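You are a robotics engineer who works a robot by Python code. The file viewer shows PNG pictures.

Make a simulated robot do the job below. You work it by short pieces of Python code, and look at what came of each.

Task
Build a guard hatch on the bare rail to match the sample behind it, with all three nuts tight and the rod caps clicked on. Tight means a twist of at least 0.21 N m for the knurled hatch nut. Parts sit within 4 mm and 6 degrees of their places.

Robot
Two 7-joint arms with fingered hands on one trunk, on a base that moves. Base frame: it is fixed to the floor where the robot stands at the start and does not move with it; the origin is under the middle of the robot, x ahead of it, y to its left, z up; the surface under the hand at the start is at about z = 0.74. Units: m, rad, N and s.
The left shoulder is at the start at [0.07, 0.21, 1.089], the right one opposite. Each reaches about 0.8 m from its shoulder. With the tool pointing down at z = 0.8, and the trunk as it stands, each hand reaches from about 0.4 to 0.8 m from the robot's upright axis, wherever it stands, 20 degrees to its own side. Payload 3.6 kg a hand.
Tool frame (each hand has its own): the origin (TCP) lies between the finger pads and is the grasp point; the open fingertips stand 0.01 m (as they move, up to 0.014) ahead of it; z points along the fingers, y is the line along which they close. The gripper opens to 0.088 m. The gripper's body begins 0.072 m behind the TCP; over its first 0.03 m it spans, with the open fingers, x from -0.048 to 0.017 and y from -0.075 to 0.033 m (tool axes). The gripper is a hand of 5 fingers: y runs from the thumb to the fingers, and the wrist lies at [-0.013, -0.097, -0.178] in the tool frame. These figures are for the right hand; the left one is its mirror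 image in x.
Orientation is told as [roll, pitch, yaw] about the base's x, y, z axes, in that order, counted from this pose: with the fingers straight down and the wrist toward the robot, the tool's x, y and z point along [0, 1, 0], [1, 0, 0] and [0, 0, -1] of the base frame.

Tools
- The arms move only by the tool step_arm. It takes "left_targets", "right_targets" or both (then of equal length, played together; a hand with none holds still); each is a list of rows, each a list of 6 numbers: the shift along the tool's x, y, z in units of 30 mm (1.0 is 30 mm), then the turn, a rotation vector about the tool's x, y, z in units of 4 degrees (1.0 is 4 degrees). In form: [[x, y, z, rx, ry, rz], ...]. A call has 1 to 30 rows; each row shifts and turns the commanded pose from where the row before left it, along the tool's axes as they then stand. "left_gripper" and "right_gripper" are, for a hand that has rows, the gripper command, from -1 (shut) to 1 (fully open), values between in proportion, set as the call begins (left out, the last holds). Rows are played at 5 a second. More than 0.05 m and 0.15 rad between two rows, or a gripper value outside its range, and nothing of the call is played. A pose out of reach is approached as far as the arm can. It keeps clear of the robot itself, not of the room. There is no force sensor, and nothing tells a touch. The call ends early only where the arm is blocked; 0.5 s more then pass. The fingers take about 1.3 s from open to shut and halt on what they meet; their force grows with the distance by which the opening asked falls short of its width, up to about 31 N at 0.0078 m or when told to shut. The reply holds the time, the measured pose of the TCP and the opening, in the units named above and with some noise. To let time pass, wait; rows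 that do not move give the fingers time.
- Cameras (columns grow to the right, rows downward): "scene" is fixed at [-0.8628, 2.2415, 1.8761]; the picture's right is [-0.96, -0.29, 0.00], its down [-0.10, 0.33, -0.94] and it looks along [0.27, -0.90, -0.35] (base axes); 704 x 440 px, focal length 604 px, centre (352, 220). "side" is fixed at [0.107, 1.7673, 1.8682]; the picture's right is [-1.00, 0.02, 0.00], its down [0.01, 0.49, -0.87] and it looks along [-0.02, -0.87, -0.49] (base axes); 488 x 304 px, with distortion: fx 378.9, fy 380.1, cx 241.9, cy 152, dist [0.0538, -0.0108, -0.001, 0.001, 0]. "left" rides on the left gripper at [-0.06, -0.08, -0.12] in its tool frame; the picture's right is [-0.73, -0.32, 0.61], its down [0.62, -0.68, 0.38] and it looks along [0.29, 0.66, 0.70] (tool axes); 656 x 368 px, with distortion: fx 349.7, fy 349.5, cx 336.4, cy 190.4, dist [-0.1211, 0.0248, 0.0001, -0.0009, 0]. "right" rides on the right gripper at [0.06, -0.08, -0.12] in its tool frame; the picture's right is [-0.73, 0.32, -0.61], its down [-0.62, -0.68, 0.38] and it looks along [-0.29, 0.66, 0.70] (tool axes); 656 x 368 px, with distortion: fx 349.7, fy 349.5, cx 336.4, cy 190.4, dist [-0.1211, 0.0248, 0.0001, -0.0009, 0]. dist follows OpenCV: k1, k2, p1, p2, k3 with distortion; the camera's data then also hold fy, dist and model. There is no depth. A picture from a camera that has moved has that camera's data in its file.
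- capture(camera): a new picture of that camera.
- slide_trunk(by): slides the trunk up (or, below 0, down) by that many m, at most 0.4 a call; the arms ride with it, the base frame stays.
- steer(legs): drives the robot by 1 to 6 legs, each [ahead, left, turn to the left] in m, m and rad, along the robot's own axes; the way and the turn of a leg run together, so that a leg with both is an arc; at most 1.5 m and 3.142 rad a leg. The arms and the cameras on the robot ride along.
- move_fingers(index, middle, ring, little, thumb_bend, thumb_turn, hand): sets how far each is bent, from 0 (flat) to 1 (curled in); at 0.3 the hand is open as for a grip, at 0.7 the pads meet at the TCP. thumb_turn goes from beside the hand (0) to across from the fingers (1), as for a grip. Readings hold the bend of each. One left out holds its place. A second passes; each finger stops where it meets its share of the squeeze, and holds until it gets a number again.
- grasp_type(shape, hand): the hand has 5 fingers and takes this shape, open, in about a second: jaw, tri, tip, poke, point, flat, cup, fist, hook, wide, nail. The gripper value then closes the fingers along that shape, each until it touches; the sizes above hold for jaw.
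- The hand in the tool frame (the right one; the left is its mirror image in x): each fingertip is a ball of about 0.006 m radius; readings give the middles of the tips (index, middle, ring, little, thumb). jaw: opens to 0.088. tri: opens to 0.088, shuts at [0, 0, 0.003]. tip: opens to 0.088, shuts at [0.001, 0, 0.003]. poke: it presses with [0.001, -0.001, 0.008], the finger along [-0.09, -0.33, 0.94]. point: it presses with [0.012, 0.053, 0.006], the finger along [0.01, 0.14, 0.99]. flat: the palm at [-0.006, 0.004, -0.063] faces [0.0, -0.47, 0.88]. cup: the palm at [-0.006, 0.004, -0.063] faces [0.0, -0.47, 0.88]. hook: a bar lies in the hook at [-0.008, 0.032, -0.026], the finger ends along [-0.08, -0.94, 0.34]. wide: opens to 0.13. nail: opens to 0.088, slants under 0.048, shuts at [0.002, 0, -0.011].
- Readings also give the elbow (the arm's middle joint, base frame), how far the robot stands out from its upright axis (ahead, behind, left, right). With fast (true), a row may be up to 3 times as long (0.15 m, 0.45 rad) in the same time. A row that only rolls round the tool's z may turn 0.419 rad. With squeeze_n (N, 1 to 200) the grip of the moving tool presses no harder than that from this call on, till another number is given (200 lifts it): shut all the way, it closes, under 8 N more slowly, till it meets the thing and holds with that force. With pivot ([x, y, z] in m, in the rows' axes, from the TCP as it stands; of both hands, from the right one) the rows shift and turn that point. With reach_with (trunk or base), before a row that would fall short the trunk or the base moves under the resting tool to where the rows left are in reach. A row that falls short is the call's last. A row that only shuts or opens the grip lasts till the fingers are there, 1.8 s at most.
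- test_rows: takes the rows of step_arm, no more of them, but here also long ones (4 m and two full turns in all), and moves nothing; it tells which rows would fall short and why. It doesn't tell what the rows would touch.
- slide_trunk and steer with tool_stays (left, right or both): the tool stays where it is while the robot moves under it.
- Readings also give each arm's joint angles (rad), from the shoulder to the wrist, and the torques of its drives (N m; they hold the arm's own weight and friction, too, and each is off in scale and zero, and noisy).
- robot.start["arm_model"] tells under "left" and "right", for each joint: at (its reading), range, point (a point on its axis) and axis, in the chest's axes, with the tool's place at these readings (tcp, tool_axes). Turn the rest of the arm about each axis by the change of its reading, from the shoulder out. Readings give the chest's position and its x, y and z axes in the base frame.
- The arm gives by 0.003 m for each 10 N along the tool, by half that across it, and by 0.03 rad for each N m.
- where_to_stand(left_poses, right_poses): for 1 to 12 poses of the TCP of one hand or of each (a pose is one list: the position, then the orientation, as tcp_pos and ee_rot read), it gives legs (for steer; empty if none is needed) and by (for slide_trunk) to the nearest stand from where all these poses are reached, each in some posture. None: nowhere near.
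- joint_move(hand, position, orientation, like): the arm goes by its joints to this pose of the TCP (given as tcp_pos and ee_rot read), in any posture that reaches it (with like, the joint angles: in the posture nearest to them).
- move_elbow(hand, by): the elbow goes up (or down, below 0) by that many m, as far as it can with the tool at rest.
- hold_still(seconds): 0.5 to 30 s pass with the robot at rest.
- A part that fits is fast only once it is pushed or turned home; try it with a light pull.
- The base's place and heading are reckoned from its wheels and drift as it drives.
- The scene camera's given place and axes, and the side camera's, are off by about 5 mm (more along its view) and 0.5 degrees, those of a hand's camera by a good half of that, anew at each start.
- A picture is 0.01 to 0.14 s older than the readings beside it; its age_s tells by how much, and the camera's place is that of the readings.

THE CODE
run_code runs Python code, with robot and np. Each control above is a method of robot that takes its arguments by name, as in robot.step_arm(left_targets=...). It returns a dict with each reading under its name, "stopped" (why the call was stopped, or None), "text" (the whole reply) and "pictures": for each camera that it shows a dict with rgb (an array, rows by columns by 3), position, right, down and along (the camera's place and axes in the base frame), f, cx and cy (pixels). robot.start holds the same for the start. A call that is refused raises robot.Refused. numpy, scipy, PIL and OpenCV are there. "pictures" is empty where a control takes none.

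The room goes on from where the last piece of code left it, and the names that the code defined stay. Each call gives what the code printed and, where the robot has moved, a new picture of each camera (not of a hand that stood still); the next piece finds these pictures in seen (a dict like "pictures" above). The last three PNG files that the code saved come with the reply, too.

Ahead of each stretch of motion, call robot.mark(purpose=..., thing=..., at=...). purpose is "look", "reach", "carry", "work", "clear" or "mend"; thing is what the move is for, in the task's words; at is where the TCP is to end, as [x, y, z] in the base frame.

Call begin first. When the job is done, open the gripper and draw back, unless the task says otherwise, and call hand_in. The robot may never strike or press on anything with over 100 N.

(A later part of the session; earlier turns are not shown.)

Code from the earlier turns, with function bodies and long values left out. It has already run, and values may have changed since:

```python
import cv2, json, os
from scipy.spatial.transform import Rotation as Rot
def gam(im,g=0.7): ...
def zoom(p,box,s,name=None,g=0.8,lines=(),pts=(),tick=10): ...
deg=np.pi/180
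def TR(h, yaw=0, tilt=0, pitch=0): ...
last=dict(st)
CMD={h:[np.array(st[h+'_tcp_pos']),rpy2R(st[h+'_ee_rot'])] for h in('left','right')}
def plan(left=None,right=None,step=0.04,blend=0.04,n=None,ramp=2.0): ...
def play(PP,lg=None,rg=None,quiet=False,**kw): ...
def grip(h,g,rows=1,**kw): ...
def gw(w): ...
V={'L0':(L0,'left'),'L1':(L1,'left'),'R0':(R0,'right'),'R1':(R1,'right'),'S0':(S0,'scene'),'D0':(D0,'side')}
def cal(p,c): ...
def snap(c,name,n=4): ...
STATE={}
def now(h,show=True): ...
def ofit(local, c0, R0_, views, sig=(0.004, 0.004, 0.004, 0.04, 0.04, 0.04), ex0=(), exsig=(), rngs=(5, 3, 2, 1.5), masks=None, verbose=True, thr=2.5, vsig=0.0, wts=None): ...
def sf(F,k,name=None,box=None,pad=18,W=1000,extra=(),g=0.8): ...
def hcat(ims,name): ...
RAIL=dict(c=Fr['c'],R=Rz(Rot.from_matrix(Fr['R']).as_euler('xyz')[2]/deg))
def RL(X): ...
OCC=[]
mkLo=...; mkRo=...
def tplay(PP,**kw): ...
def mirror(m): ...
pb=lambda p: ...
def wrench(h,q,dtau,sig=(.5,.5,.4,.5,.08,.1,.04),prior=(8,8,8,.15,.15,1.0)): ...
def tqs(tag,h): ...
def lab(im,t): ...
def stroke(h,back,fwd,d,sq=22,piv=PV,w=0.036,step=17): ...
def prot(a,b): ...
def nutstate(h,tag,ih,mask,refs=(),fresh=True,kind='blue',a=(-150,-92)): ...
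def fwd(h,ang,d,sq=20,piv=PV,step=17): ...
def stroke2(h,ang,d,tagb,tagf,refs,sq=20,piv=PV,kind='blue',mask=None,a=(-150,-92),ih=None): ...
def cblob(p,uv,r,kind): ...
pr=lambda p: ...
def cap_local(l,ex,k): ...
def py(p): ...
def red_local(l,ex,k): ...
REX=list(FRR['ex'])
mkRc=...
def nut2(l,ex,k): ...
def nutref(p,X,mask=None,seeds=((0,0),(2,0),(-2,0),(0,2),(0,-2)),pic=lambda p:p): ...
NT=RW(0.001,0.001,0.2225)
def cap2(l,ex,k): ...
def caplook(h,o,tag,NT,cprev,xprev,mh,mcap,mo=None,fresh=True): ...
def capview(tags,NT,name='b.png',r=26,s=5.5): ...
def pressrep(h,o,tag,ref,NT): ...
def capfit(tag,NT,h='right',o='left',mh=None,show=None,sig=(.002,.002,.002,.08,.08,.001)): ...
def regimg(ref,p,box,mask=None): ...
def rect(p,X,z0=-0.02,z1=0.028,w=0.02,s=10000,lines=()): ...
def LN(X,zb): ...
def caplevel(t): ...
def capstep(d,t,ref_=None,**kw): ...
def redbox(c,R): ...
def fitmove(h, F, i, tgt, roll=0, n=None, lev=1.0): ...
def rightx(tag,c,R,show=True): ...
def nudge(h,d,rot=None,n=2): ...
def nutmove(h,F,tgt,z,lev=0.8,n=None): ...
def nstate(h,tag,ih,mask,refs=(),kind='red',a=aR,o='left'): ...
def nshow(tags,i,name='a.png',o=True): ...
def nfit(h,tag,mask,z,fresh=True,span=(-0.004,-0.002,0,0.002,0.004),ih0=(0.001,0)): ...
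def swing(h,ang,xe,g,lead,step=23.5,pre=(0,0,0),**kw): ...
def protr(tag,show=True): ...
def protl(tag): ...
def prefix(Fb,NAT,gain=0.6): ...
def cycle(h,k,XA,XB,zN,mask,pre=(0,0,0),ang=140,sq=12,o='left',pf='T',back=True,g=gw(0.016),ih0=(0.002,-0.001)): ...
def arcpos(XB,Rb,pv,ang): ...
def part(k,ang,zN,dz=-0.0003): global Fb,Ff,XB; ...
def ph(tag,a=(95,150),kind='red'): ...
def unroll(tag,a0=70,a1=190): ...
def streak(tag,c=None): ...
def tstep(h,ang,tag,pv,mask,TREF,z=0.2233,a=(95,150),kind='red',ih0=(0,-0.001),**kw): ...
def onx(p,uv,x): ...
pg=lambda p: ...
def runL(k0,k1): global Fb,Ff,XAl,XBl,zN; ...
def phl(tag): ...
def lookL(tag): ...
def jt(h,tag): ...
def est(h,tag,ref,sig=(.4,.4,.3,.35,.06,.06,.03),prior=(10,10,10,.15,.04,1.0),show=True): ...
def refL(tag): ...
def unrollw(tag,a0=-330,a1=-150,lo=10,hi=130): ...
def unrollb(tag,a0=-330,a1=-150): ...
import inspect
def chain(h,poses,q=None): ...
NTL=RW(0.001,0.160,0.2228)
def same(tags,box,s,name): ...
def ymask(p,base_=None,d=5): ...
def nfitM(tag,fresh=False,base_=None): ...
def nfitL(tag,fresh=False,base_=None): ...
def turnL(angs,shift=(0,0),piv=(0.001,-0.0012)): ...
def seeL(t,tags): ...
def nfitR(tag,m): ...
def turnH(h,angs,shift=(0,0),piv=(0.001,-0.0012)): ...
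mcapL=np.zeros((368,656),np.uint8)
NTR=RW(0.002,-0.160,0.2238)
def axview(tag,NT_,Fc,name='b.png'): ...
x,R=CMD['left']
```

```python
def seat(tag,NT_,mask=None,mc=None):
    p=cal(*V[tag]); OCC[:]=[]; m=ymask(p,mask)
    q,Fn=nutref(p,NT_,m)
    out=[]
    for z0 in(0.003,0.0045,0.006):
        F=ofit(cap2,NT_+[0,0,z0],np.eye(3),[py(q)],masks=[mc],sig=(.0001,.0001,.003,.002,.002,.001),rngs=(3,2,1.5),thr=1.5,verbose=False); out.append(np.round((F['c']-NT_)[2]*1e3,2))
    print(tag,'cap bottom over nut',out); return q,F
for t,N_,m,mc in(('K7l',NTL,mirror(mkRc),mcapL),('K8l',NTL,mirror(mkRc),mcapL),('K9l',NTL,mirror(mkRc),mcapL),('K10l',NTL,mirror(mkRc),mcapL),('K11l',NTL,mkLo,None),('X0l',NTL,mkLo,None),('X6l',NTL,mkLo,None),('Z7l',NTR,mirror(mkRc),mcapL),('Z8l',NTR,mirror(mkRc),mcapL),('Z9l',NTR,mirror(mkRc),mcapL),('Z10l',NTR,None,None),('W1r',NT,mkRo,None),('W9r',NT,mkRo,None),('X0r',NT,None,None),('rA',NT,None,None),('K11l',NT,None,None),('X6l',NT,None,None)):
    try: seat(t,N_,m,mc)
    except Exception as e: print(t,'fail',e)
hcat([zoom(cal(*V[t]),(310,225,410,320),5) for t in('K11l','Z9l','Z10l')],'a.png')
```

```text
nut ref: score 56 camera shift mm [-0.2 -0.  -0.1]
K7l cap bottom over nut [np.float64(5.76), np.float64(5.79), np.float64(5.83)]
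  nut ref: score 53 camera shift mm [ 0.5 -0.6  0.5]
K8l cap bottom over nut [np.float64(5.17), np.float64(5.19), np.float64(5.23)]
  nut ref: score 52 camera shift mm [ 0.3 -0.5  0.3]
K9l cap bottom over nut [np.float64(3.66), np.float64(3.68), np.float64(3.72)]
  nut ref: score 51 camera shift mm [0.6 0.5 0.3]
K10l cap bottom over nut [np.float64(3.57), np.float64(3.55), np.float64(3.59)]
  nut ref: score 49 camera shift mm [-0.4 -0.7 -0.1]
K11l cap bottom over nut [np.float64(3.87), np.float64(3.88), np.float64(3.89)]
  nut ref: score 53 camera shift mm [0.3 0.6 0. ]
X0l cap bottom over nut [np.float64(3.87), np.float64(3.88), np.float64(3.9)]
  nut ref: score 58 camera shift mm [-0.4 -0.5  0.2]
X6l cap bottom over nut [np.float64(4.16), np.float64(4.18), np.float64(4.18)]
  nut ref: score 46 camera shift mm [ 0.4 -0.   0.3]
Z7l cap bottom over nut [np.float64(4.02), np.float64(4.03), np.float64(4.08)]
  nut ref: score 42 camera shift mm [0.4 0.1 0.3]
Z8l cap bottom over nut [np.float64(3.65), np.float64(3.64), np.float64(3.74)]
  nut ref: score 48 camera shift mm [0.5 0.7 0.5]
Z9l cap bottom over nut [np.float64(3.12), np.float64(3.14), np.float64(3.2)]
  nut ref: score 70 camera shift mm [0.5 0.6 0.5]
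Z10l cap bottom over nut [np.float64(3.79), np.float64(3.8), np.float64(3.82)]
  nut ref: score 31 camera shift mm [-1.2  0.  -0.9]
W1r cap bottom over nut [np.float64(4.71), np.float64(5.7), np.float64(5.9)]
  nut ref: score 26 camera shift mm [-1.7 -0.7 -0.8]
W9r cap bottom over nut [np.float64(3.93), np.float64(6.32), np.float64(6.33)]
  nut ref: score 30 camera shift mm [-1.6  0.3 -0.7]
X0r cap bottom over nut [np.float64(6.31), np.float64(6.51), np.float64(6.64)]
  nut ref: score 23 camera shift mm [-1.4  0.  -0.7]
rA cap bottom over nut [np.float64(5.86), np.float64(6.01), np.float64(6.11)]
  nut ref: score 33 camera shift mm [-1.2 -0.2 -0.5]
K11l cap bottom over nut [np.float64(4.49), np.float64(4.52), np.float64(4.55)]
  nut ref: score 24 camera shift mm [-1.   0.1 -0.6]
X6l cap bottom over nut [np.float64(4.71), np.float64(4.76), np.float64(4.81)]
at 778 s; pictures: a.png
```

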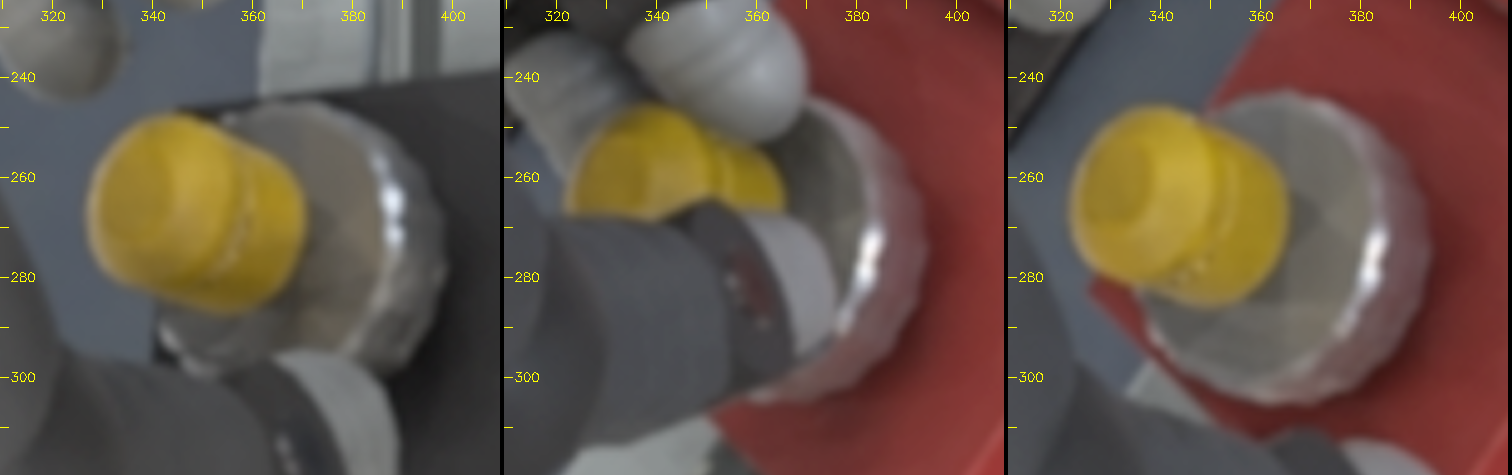

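```python
import io,contextlib
def seatq(t,N_,m=None,mc=None):
    b=io.StringIO()
    with contextlib.redirect_stdout(b): r=seat(t,N_,m,mc)
    s=b.getvalue().replace('np.float64','').replace('\n',' | '); print(STATE[t][0]['time_s'],s); return r
for t,N_ in(('K11r',NTL),('X0r',NTL),('X1r',NTL),('Z10r',NTR)): seatq(t,N_)
print('middle, left camera')
for k in sorted([k for k in STATE if k[0]=='C' and k[-1]=='l'],key=lambda k:STATE[k][0]['time_s']):
    if STATE[k][0]['time_s']>449 and STATE[k][0]['right_width']>0.02:
        try: seatq(k,NT)
        except Exception as e: print(k,'fail')
for k in('K4l','K9l','K11l','X0l','W9l','X1l','X3l','X6l','Y1l'):
    try: seatq(k,NT)
    except Exception as e: print(k,'fail')
print([(k,STATE[k][0]['time_s'],STATE[k][0]['right_width'],STATE[k][0]['right_shape']) for k in STATE if k[0]=='C' and k[-1]=='r'])
```

```text
726.4   nut ref: score 17 camera shift mm [ 0.8 -1.3 -1.3] | K11r cap bottom over nut [(5.4), (5.49), (5.56)] | 
740.2   nut ref: score 19 camera shift mm [-0.9 -0.6 -1.1] | X0r cap bottom over nut [(5.75), (5.93), (6.03)] | 
741.3   nut ref: score 17 camera shift mm [-0.6 -0.7 -1.1] | X1r cap bottom over nut [(5.52), (5.81), (6.13)] | 
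778.4   nut ref: score 12 camera shift mm [-0.  -0.1 -0.1] | Z10r cap bottom over nut [(5.96), (6.02), (6.06)] | 
middle, left camera
459.0   nut ref: score 15 camera shift mm [-0.  -0.1  0.1] | C16l cap bottom over nut [(6.97), (7.03), (7.08)] | 
472.5   nut ref: score 15 camera shift mm [-1.2  0.7 -1.5] | C24l cap bottom over nut [(4.4), (4.45), (4.51)] | 
482.7   nut ref: score 14 camera shift mm [-1.6  0.4 -1.3] | C36l cap bottom over nut [(5.01), (5.06), (5.1)] | 
719.8   nut ref: score 26 camera shift mm [-0.1  0.6 -0.9] | K4l cap bottom over nut [(4.4), (4.44), (4.46)] | 
723.6   nut ref: score 33 camera shift mm [-0.4 -0.  -0.2] | K9l cap bottom over nut [(4.59), (4.62), (4.64)] | 
726.4   nut ref: score 33 camera shift mm [-1.2 -0.2 -0.5] | K11l cap bottom over nut [(4.49), (4.52), (4.55)] | 
740.2   nut ref: score 34 camera shift mm [-0.1  0.5 -0.9] | X0l cap bottom over nut [(4.42), (4.46), (4.48)] | 
737.1   nut ref: score 31 camera shift mm [-0.3  0.4 -0.7] | W9l cap bottom over nut [(4.44), (4.47), (4.49)] | 
741.3   nut ref: score 35 camera shift mm [ 0.   0.6 -1. ] | X1l cap bottom over nut [(4.66), (4.69), (4.71)] | 
743.7   nut ref: score 24 camera shift mm [-1.4 -0.1 -0.6] | X3l cap bottom over nut [(4.91), (4.94), (4.97)] | 
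747.0   nut ref: score 24 camera shift mm [-1.   0.1 -0.6] | X6l cap bottom over nut [(4.71), (4.76), (4.81)] | 
749.7   nut ref: score 28 camera shift mm [-1.2  0.1 -0.6] | Y1l cap bottom over nut [(4.55), (4.58), (4.61)] | 
[('C0r', 430.7, 0.0323, 'tri'), ('C1r', 433.0, 0.0323, 'tri'), ('C2r', 435.0, 0.0324, 'tri'), ('C3r', 436.6, 0.0324, 'tri'), ('C4r', 440.2, 0.0074, 'tri'), ('C5r', 445.3, 0.008, 'tri'), ('C6r', 447.5, 0.0087, 'tri'), ('C7r', 449.0, 0.0069, 'tri'), ('C8r', 449.8, 0.0073, 'tri'), ('C9r', 450.6, 0.007, 'tri'), ('C10r', 451.7, 0.0064, 'tri'), ('C11r', 452.6, 0.0061, 'tri'), ('C12r', 453.3, 0.0063, 'tri'), ('C13r', 454.1, 0.0067, 'tri'), ('C14r', 454.9, 0.0058, 'tri'), ('C15r', 455.7, 0.0054, 'tri'), ('C16r', 459.0, 0.0271, 'tri'), ('C17r', 461.2, 0.0, 'tri'), ('C18r', 462.8, 0.0, 'poke'), ('C19r', 463.9, 0.0, 'poke'), ('C20r', 465.2, 0.0, 'poke'), ('C21r', 466.2, 0.0, 'poke'), ('C22r', 467.2, 0.0, 'poke'), ('C23r', 468.6, 0.0, 'poke'), ('C24r', 472.5, 0.0253, 'tri'), ('C25r', 473.9, 0.0071, 'tri'), ('C26r', 474.9, 0.0075, 'tri'), ('C27r', 474.9, 0.0075, 'tri'), ('C28r', 475.9, 0.0059, 'tri'), ('C29r', 476.6, 0.0059, 'tri'), ('C30r', 477.2, 0.006, 'tri'), ('C31r', 477.8, 0.0063, 'tri'), ('C32r', 478.5, 0.0064, 'tri'), ('C33r', 479.4, 0.0054, 'tri'), ('C34r', 480.3, 0.0054, 'tri'), ('C35r', 480.9, 0.0054, 'tri'), ('C36r', 482.7, 0.0446, 'tri')]
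at 778 s; pictures: none, as the robot has not moved
```

```python
x0,R0=CMD['left']; xr,Rr=CMD['right']
W=[(x0+[0,0,0.075],R0),(np.array([0.415,0.17,1.135]),TR('left',-50))]
WR=[(np.array([0.42,-0.385,1.125]),TR('right',62))]
PP=plan(left=W,right=WR,blend=0.035,step=0.04); chain('left',PP['left']); chain('right',PP['right'])
print(np.round([p_[0] for p_ in PP['left']],3))
robot.mark(purpose='clear',thing='guard hatch',at=[0.415,0.17,1.135])
tplay(PP,lg=1,rg=1)
pl=snap('left','Fl',n=10); pr_=snap('right','Fr',n=10); ps=snap('scene','Fs',n=16); pd=snap('side','Fd',n=16)
hcat([cv2.resize(gam(pl['rgb'],0.8),None,fx=1.4,fy=1.4,interpolation=cv2.INTER_CUBIC),cv2.resize(gam(pr_['rgb'],0.8),None,fx=1.4,fy=1.4,interpolation=cv2.INTER_CUBIC)],'a.png')
hcat([zoom(ps,(150,160,260,290),7),zoom(pd,(95,85,205,205),7)],'b.png')
```

```text
0 [ 0.475 -0.171  1.036] err 0.0 marg 0.31 6 [ 1.74  0.04 -1.9   1.72  1.   -1.11  1.53]
3 [ 0.468 -0.131  1.105] err 0.0 marg 0.4 6 [ 1.98  0.17 -1.92  1.88  1.2  -1.02  1.46]
6 [ 0.448 -0.018  1.116] err 0.0 marg 0.33 4 [ 1.96  0.62 -1.89  2.19  1.19 -0.97  1.14]
9 [0.428 0.095 1.128] err 0.0 marg 0.2 4 [ 1.86  1.1  -1.75  2.31  1.41 -0.96  0.53]
12 [0.415 0.17  1.135] err 0.0 marg 0.23 4 [ 1.74  1.37 -1.59  2.28  1.67 -1.02  0.05]
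0 [ 0.465 -0.37   1.091] err 0.0 marg 0.27 6 [ 1.78  1.36 -1.81  1.74  2.14 -1.14 -1.01]
3 [ 0.453 -0.374  1.1  ] err 0.0 marg 0.24 6 [ 1.63  1.42 -1.61  1.8   2.09 -1.17 -0.93]
6 [ 0.441 -0.378  1.109] err 0.0 marg 0.23 6 [ 1.57  1.47 -1.51  1.85  2.06 -1.18 -0.86]
9 [ 0.428 -0.382  1.119] err 0.0 marg 0.22 6 [ 1.51  1.53 -1.42  1.91  2.05 -1.19 -0.8 ]
12 [ 0.42  -0.385  1.125] err 0.0 marg 0.22 6 [ 1.44  1.56 -1.32  1.94  2.04 -1.19 -0.76]
[[ 0.475 -0.171  1.036]
 [ 0.475 -0.171  1.065]
 [ 0.474 -0.161  1.094]
 [ 0.468 -0.131  1.105]
 [ 0.462 -0.094  1.109]
 [ 0.455 -0.056  1.113]
 [ 0.448 -0.018  1.116]
 [ 0.442  0.019  1.12 ]
 [ 0.435  0.057  1.124]
 [ 0.428  0.095  1.128]
 [ 0.422  0.132  1.131]
 [ 0.417  0.161  1.134]
 [ 0.415  0.17   1.135]]
t 781.7 chest [0.0049, -0.0419, 1.2683]
left pos [0.416 0.174 1.134] rpy [  0.1  -0.1 -50.3] w 0.0817 | meas-cmd mm [ 0.6  3.9 -1.4] deg [-0.05 -0.12 -0.31] q [1.826, 1.367, -1.689, 2.265, 1.684, -0.99, 0.014] elb [0.1565, 0.4661, 1.288]
right pos [ 0.421 -0.384  1.123] rpy [ 0.  -0.1 61.8] w 0.0821 | meas-cmd mm [ 0.9  1.  -1.6] deg [ 0.1  -0.05 -0.18] q [2.002, 1.573, -1.894, 1.948, 2.039, -1.18, -0.757] elb [0.1061, -0.5595, 1.2721]
at 787 s; pictures: scene, right, left, side, a.png, b.png
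```

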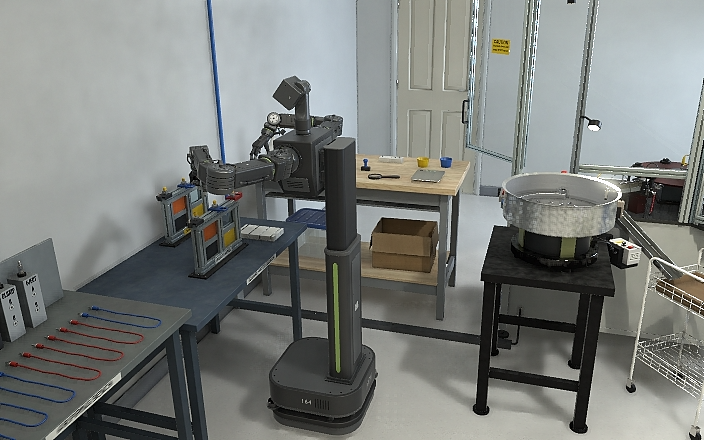

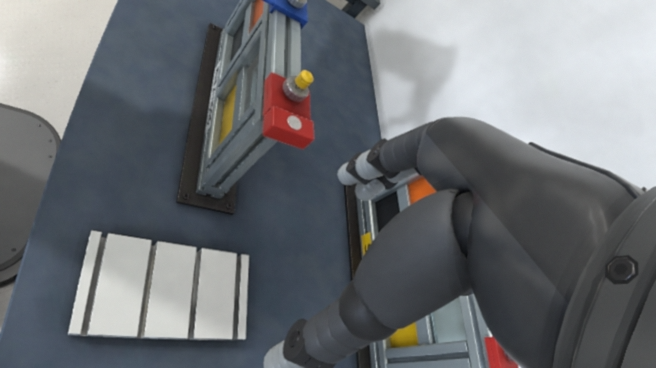

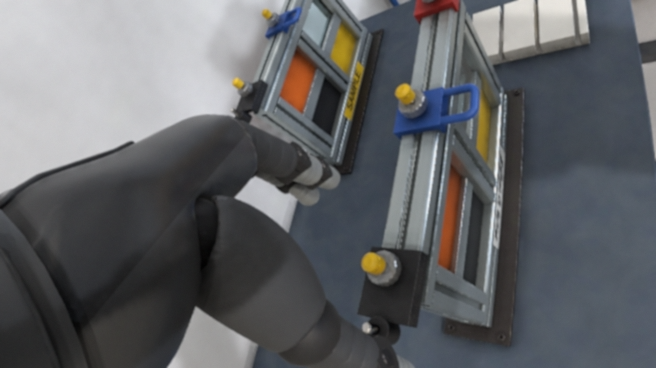

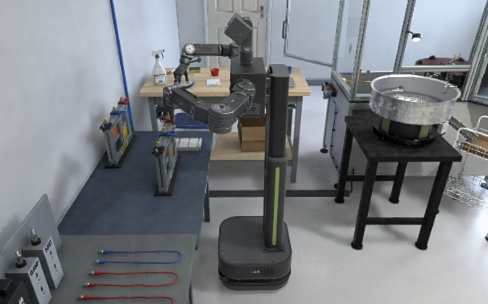

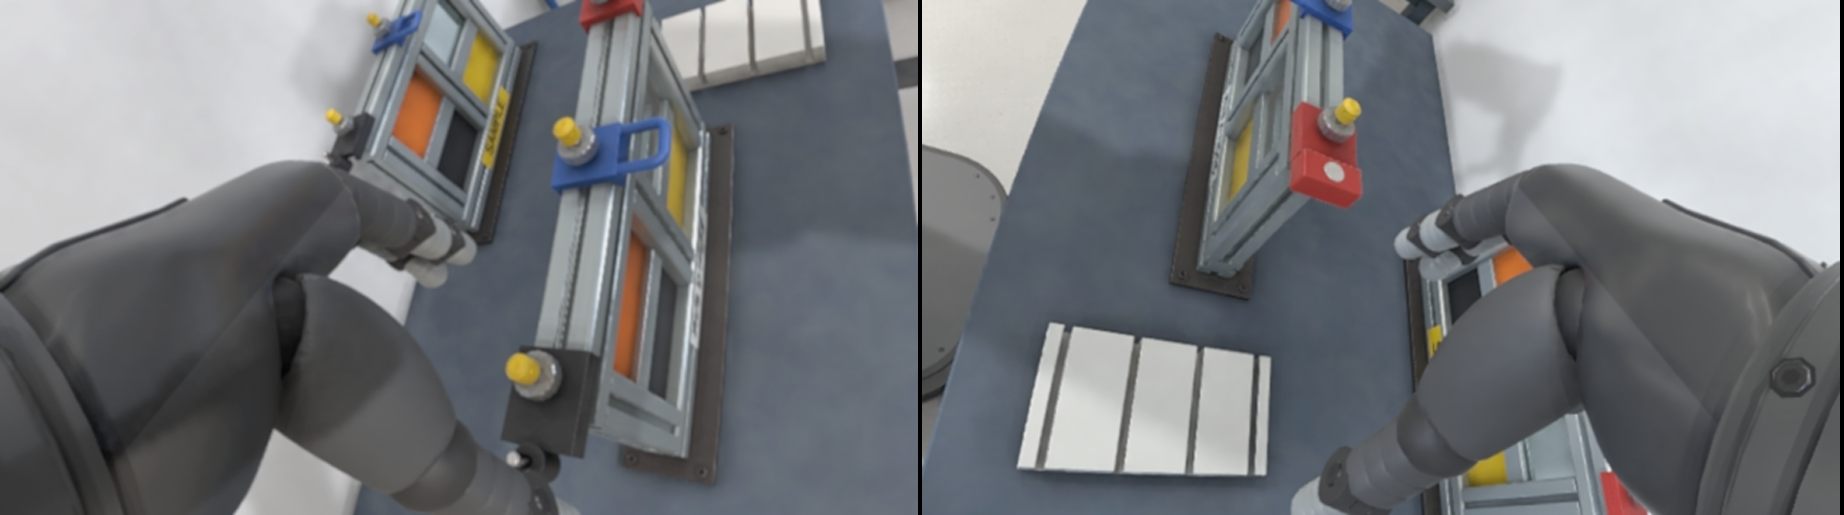

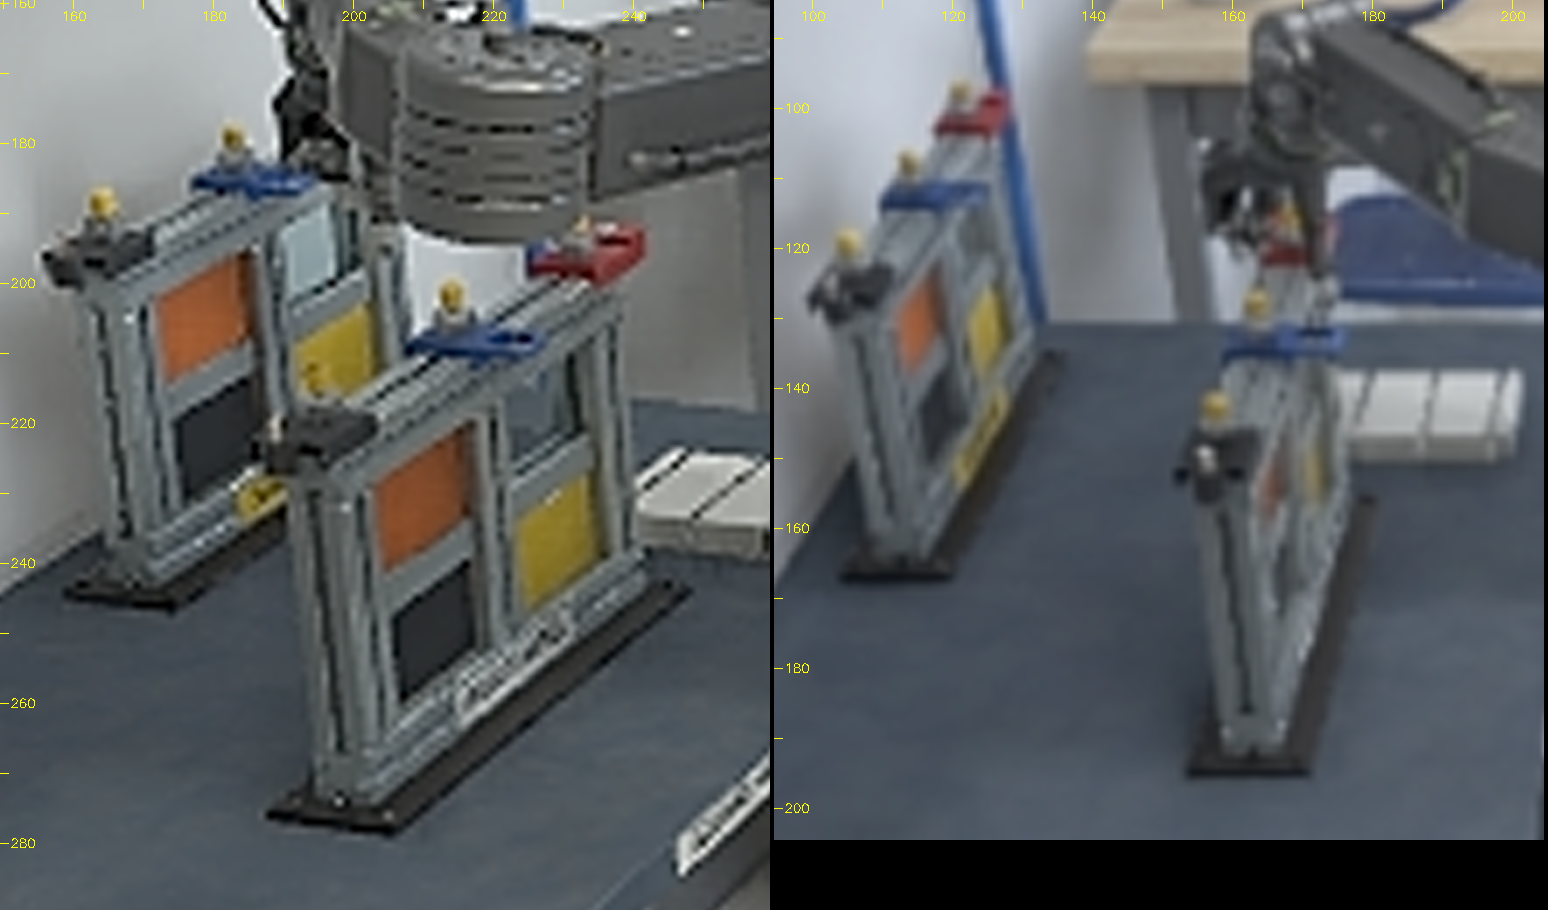

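```python
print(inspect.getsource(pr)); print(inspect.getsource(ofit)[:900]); print(REX)
OCC[:]=[]
for tags in(['Z0r'],['Fr'],['Z4l'],['Z10l'],['Z4l','Z4r'],['Z10l','Z10r']):
    P=[]
    for t in tags:
        p=cal(*V[t]); b=io.StringIO()
        with contextlib.redirect_stdout(b): q,_=nutref(p,NTR,ymask(p,mirror(mkRc) if t[-1]=='l' else None))
        P.append(pr(q))
    F=ofit(red_local,NTR-[0,0,0.012],RAIL['R'],P,masks=[None]*len(P),sig=(.002,.002,.002,.1,.1,.1),rngs=(4,3,2,1.5),thr=1.5,verbose=False)
    print(tags,'rail',np.round(RL(F['c'])*1e3,1),'rot deg',np.round(Rot.from_matrix(RAIL['R'].T@F['R']).as_rotvec()/deg,1))
hcat([sf(F,0,W=600),sf(F,1,W=600)],'a.png')
```

```text
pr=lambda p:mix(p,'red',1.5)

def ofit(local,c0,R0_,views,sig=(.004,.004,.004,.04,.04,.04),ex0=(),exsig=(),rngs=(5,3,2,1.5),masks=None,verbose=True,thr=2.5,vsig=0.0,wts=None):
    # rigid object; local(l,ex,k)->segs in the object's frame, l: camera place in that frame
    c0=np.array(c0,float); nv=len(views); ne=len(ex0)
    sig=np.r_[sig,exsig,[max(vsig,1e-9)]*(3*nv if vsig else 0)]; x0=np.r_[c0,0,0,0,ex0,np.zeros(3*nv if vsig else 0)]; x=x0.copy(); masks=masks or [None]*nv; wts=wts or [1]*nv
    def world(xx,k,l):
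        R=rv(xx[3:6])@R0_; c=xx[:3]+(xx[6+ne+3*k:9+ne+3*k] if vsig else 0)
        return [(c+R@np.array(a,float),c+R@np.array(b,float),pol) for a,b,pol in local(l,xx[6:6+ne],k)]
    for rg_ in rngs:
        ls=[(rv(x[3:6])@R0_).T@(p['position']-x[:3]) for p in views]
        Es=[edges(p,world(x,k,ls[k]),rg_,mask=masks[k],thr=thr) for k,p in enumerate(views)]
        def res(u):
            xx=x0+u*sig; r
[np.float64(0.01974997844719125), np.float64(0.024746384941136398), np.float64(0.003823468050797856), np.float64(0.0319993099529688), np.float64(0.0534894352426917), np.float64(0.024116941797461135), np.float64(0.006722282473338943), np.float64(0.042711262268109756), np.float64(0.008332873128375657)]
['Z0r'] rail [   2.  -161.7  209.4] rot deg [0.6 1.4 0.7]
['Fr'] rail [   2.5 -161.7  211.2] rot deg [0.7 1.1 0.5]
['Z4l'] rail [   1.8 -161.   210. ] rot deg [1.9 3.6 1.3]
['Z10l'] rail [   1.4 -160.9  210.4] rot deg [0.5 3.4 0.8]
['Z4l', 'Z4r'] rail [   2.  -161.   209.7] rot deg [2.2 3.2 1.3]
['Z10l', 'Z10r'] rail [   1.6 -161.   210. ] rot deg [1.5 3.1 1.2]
at 787 s; pictures: a.png
```

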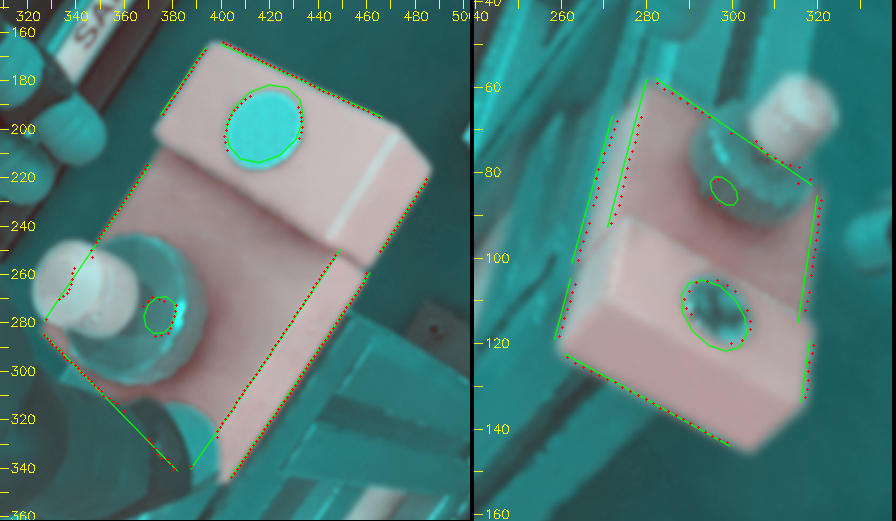

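Request:
hand_in()

```text
Handed in.
```

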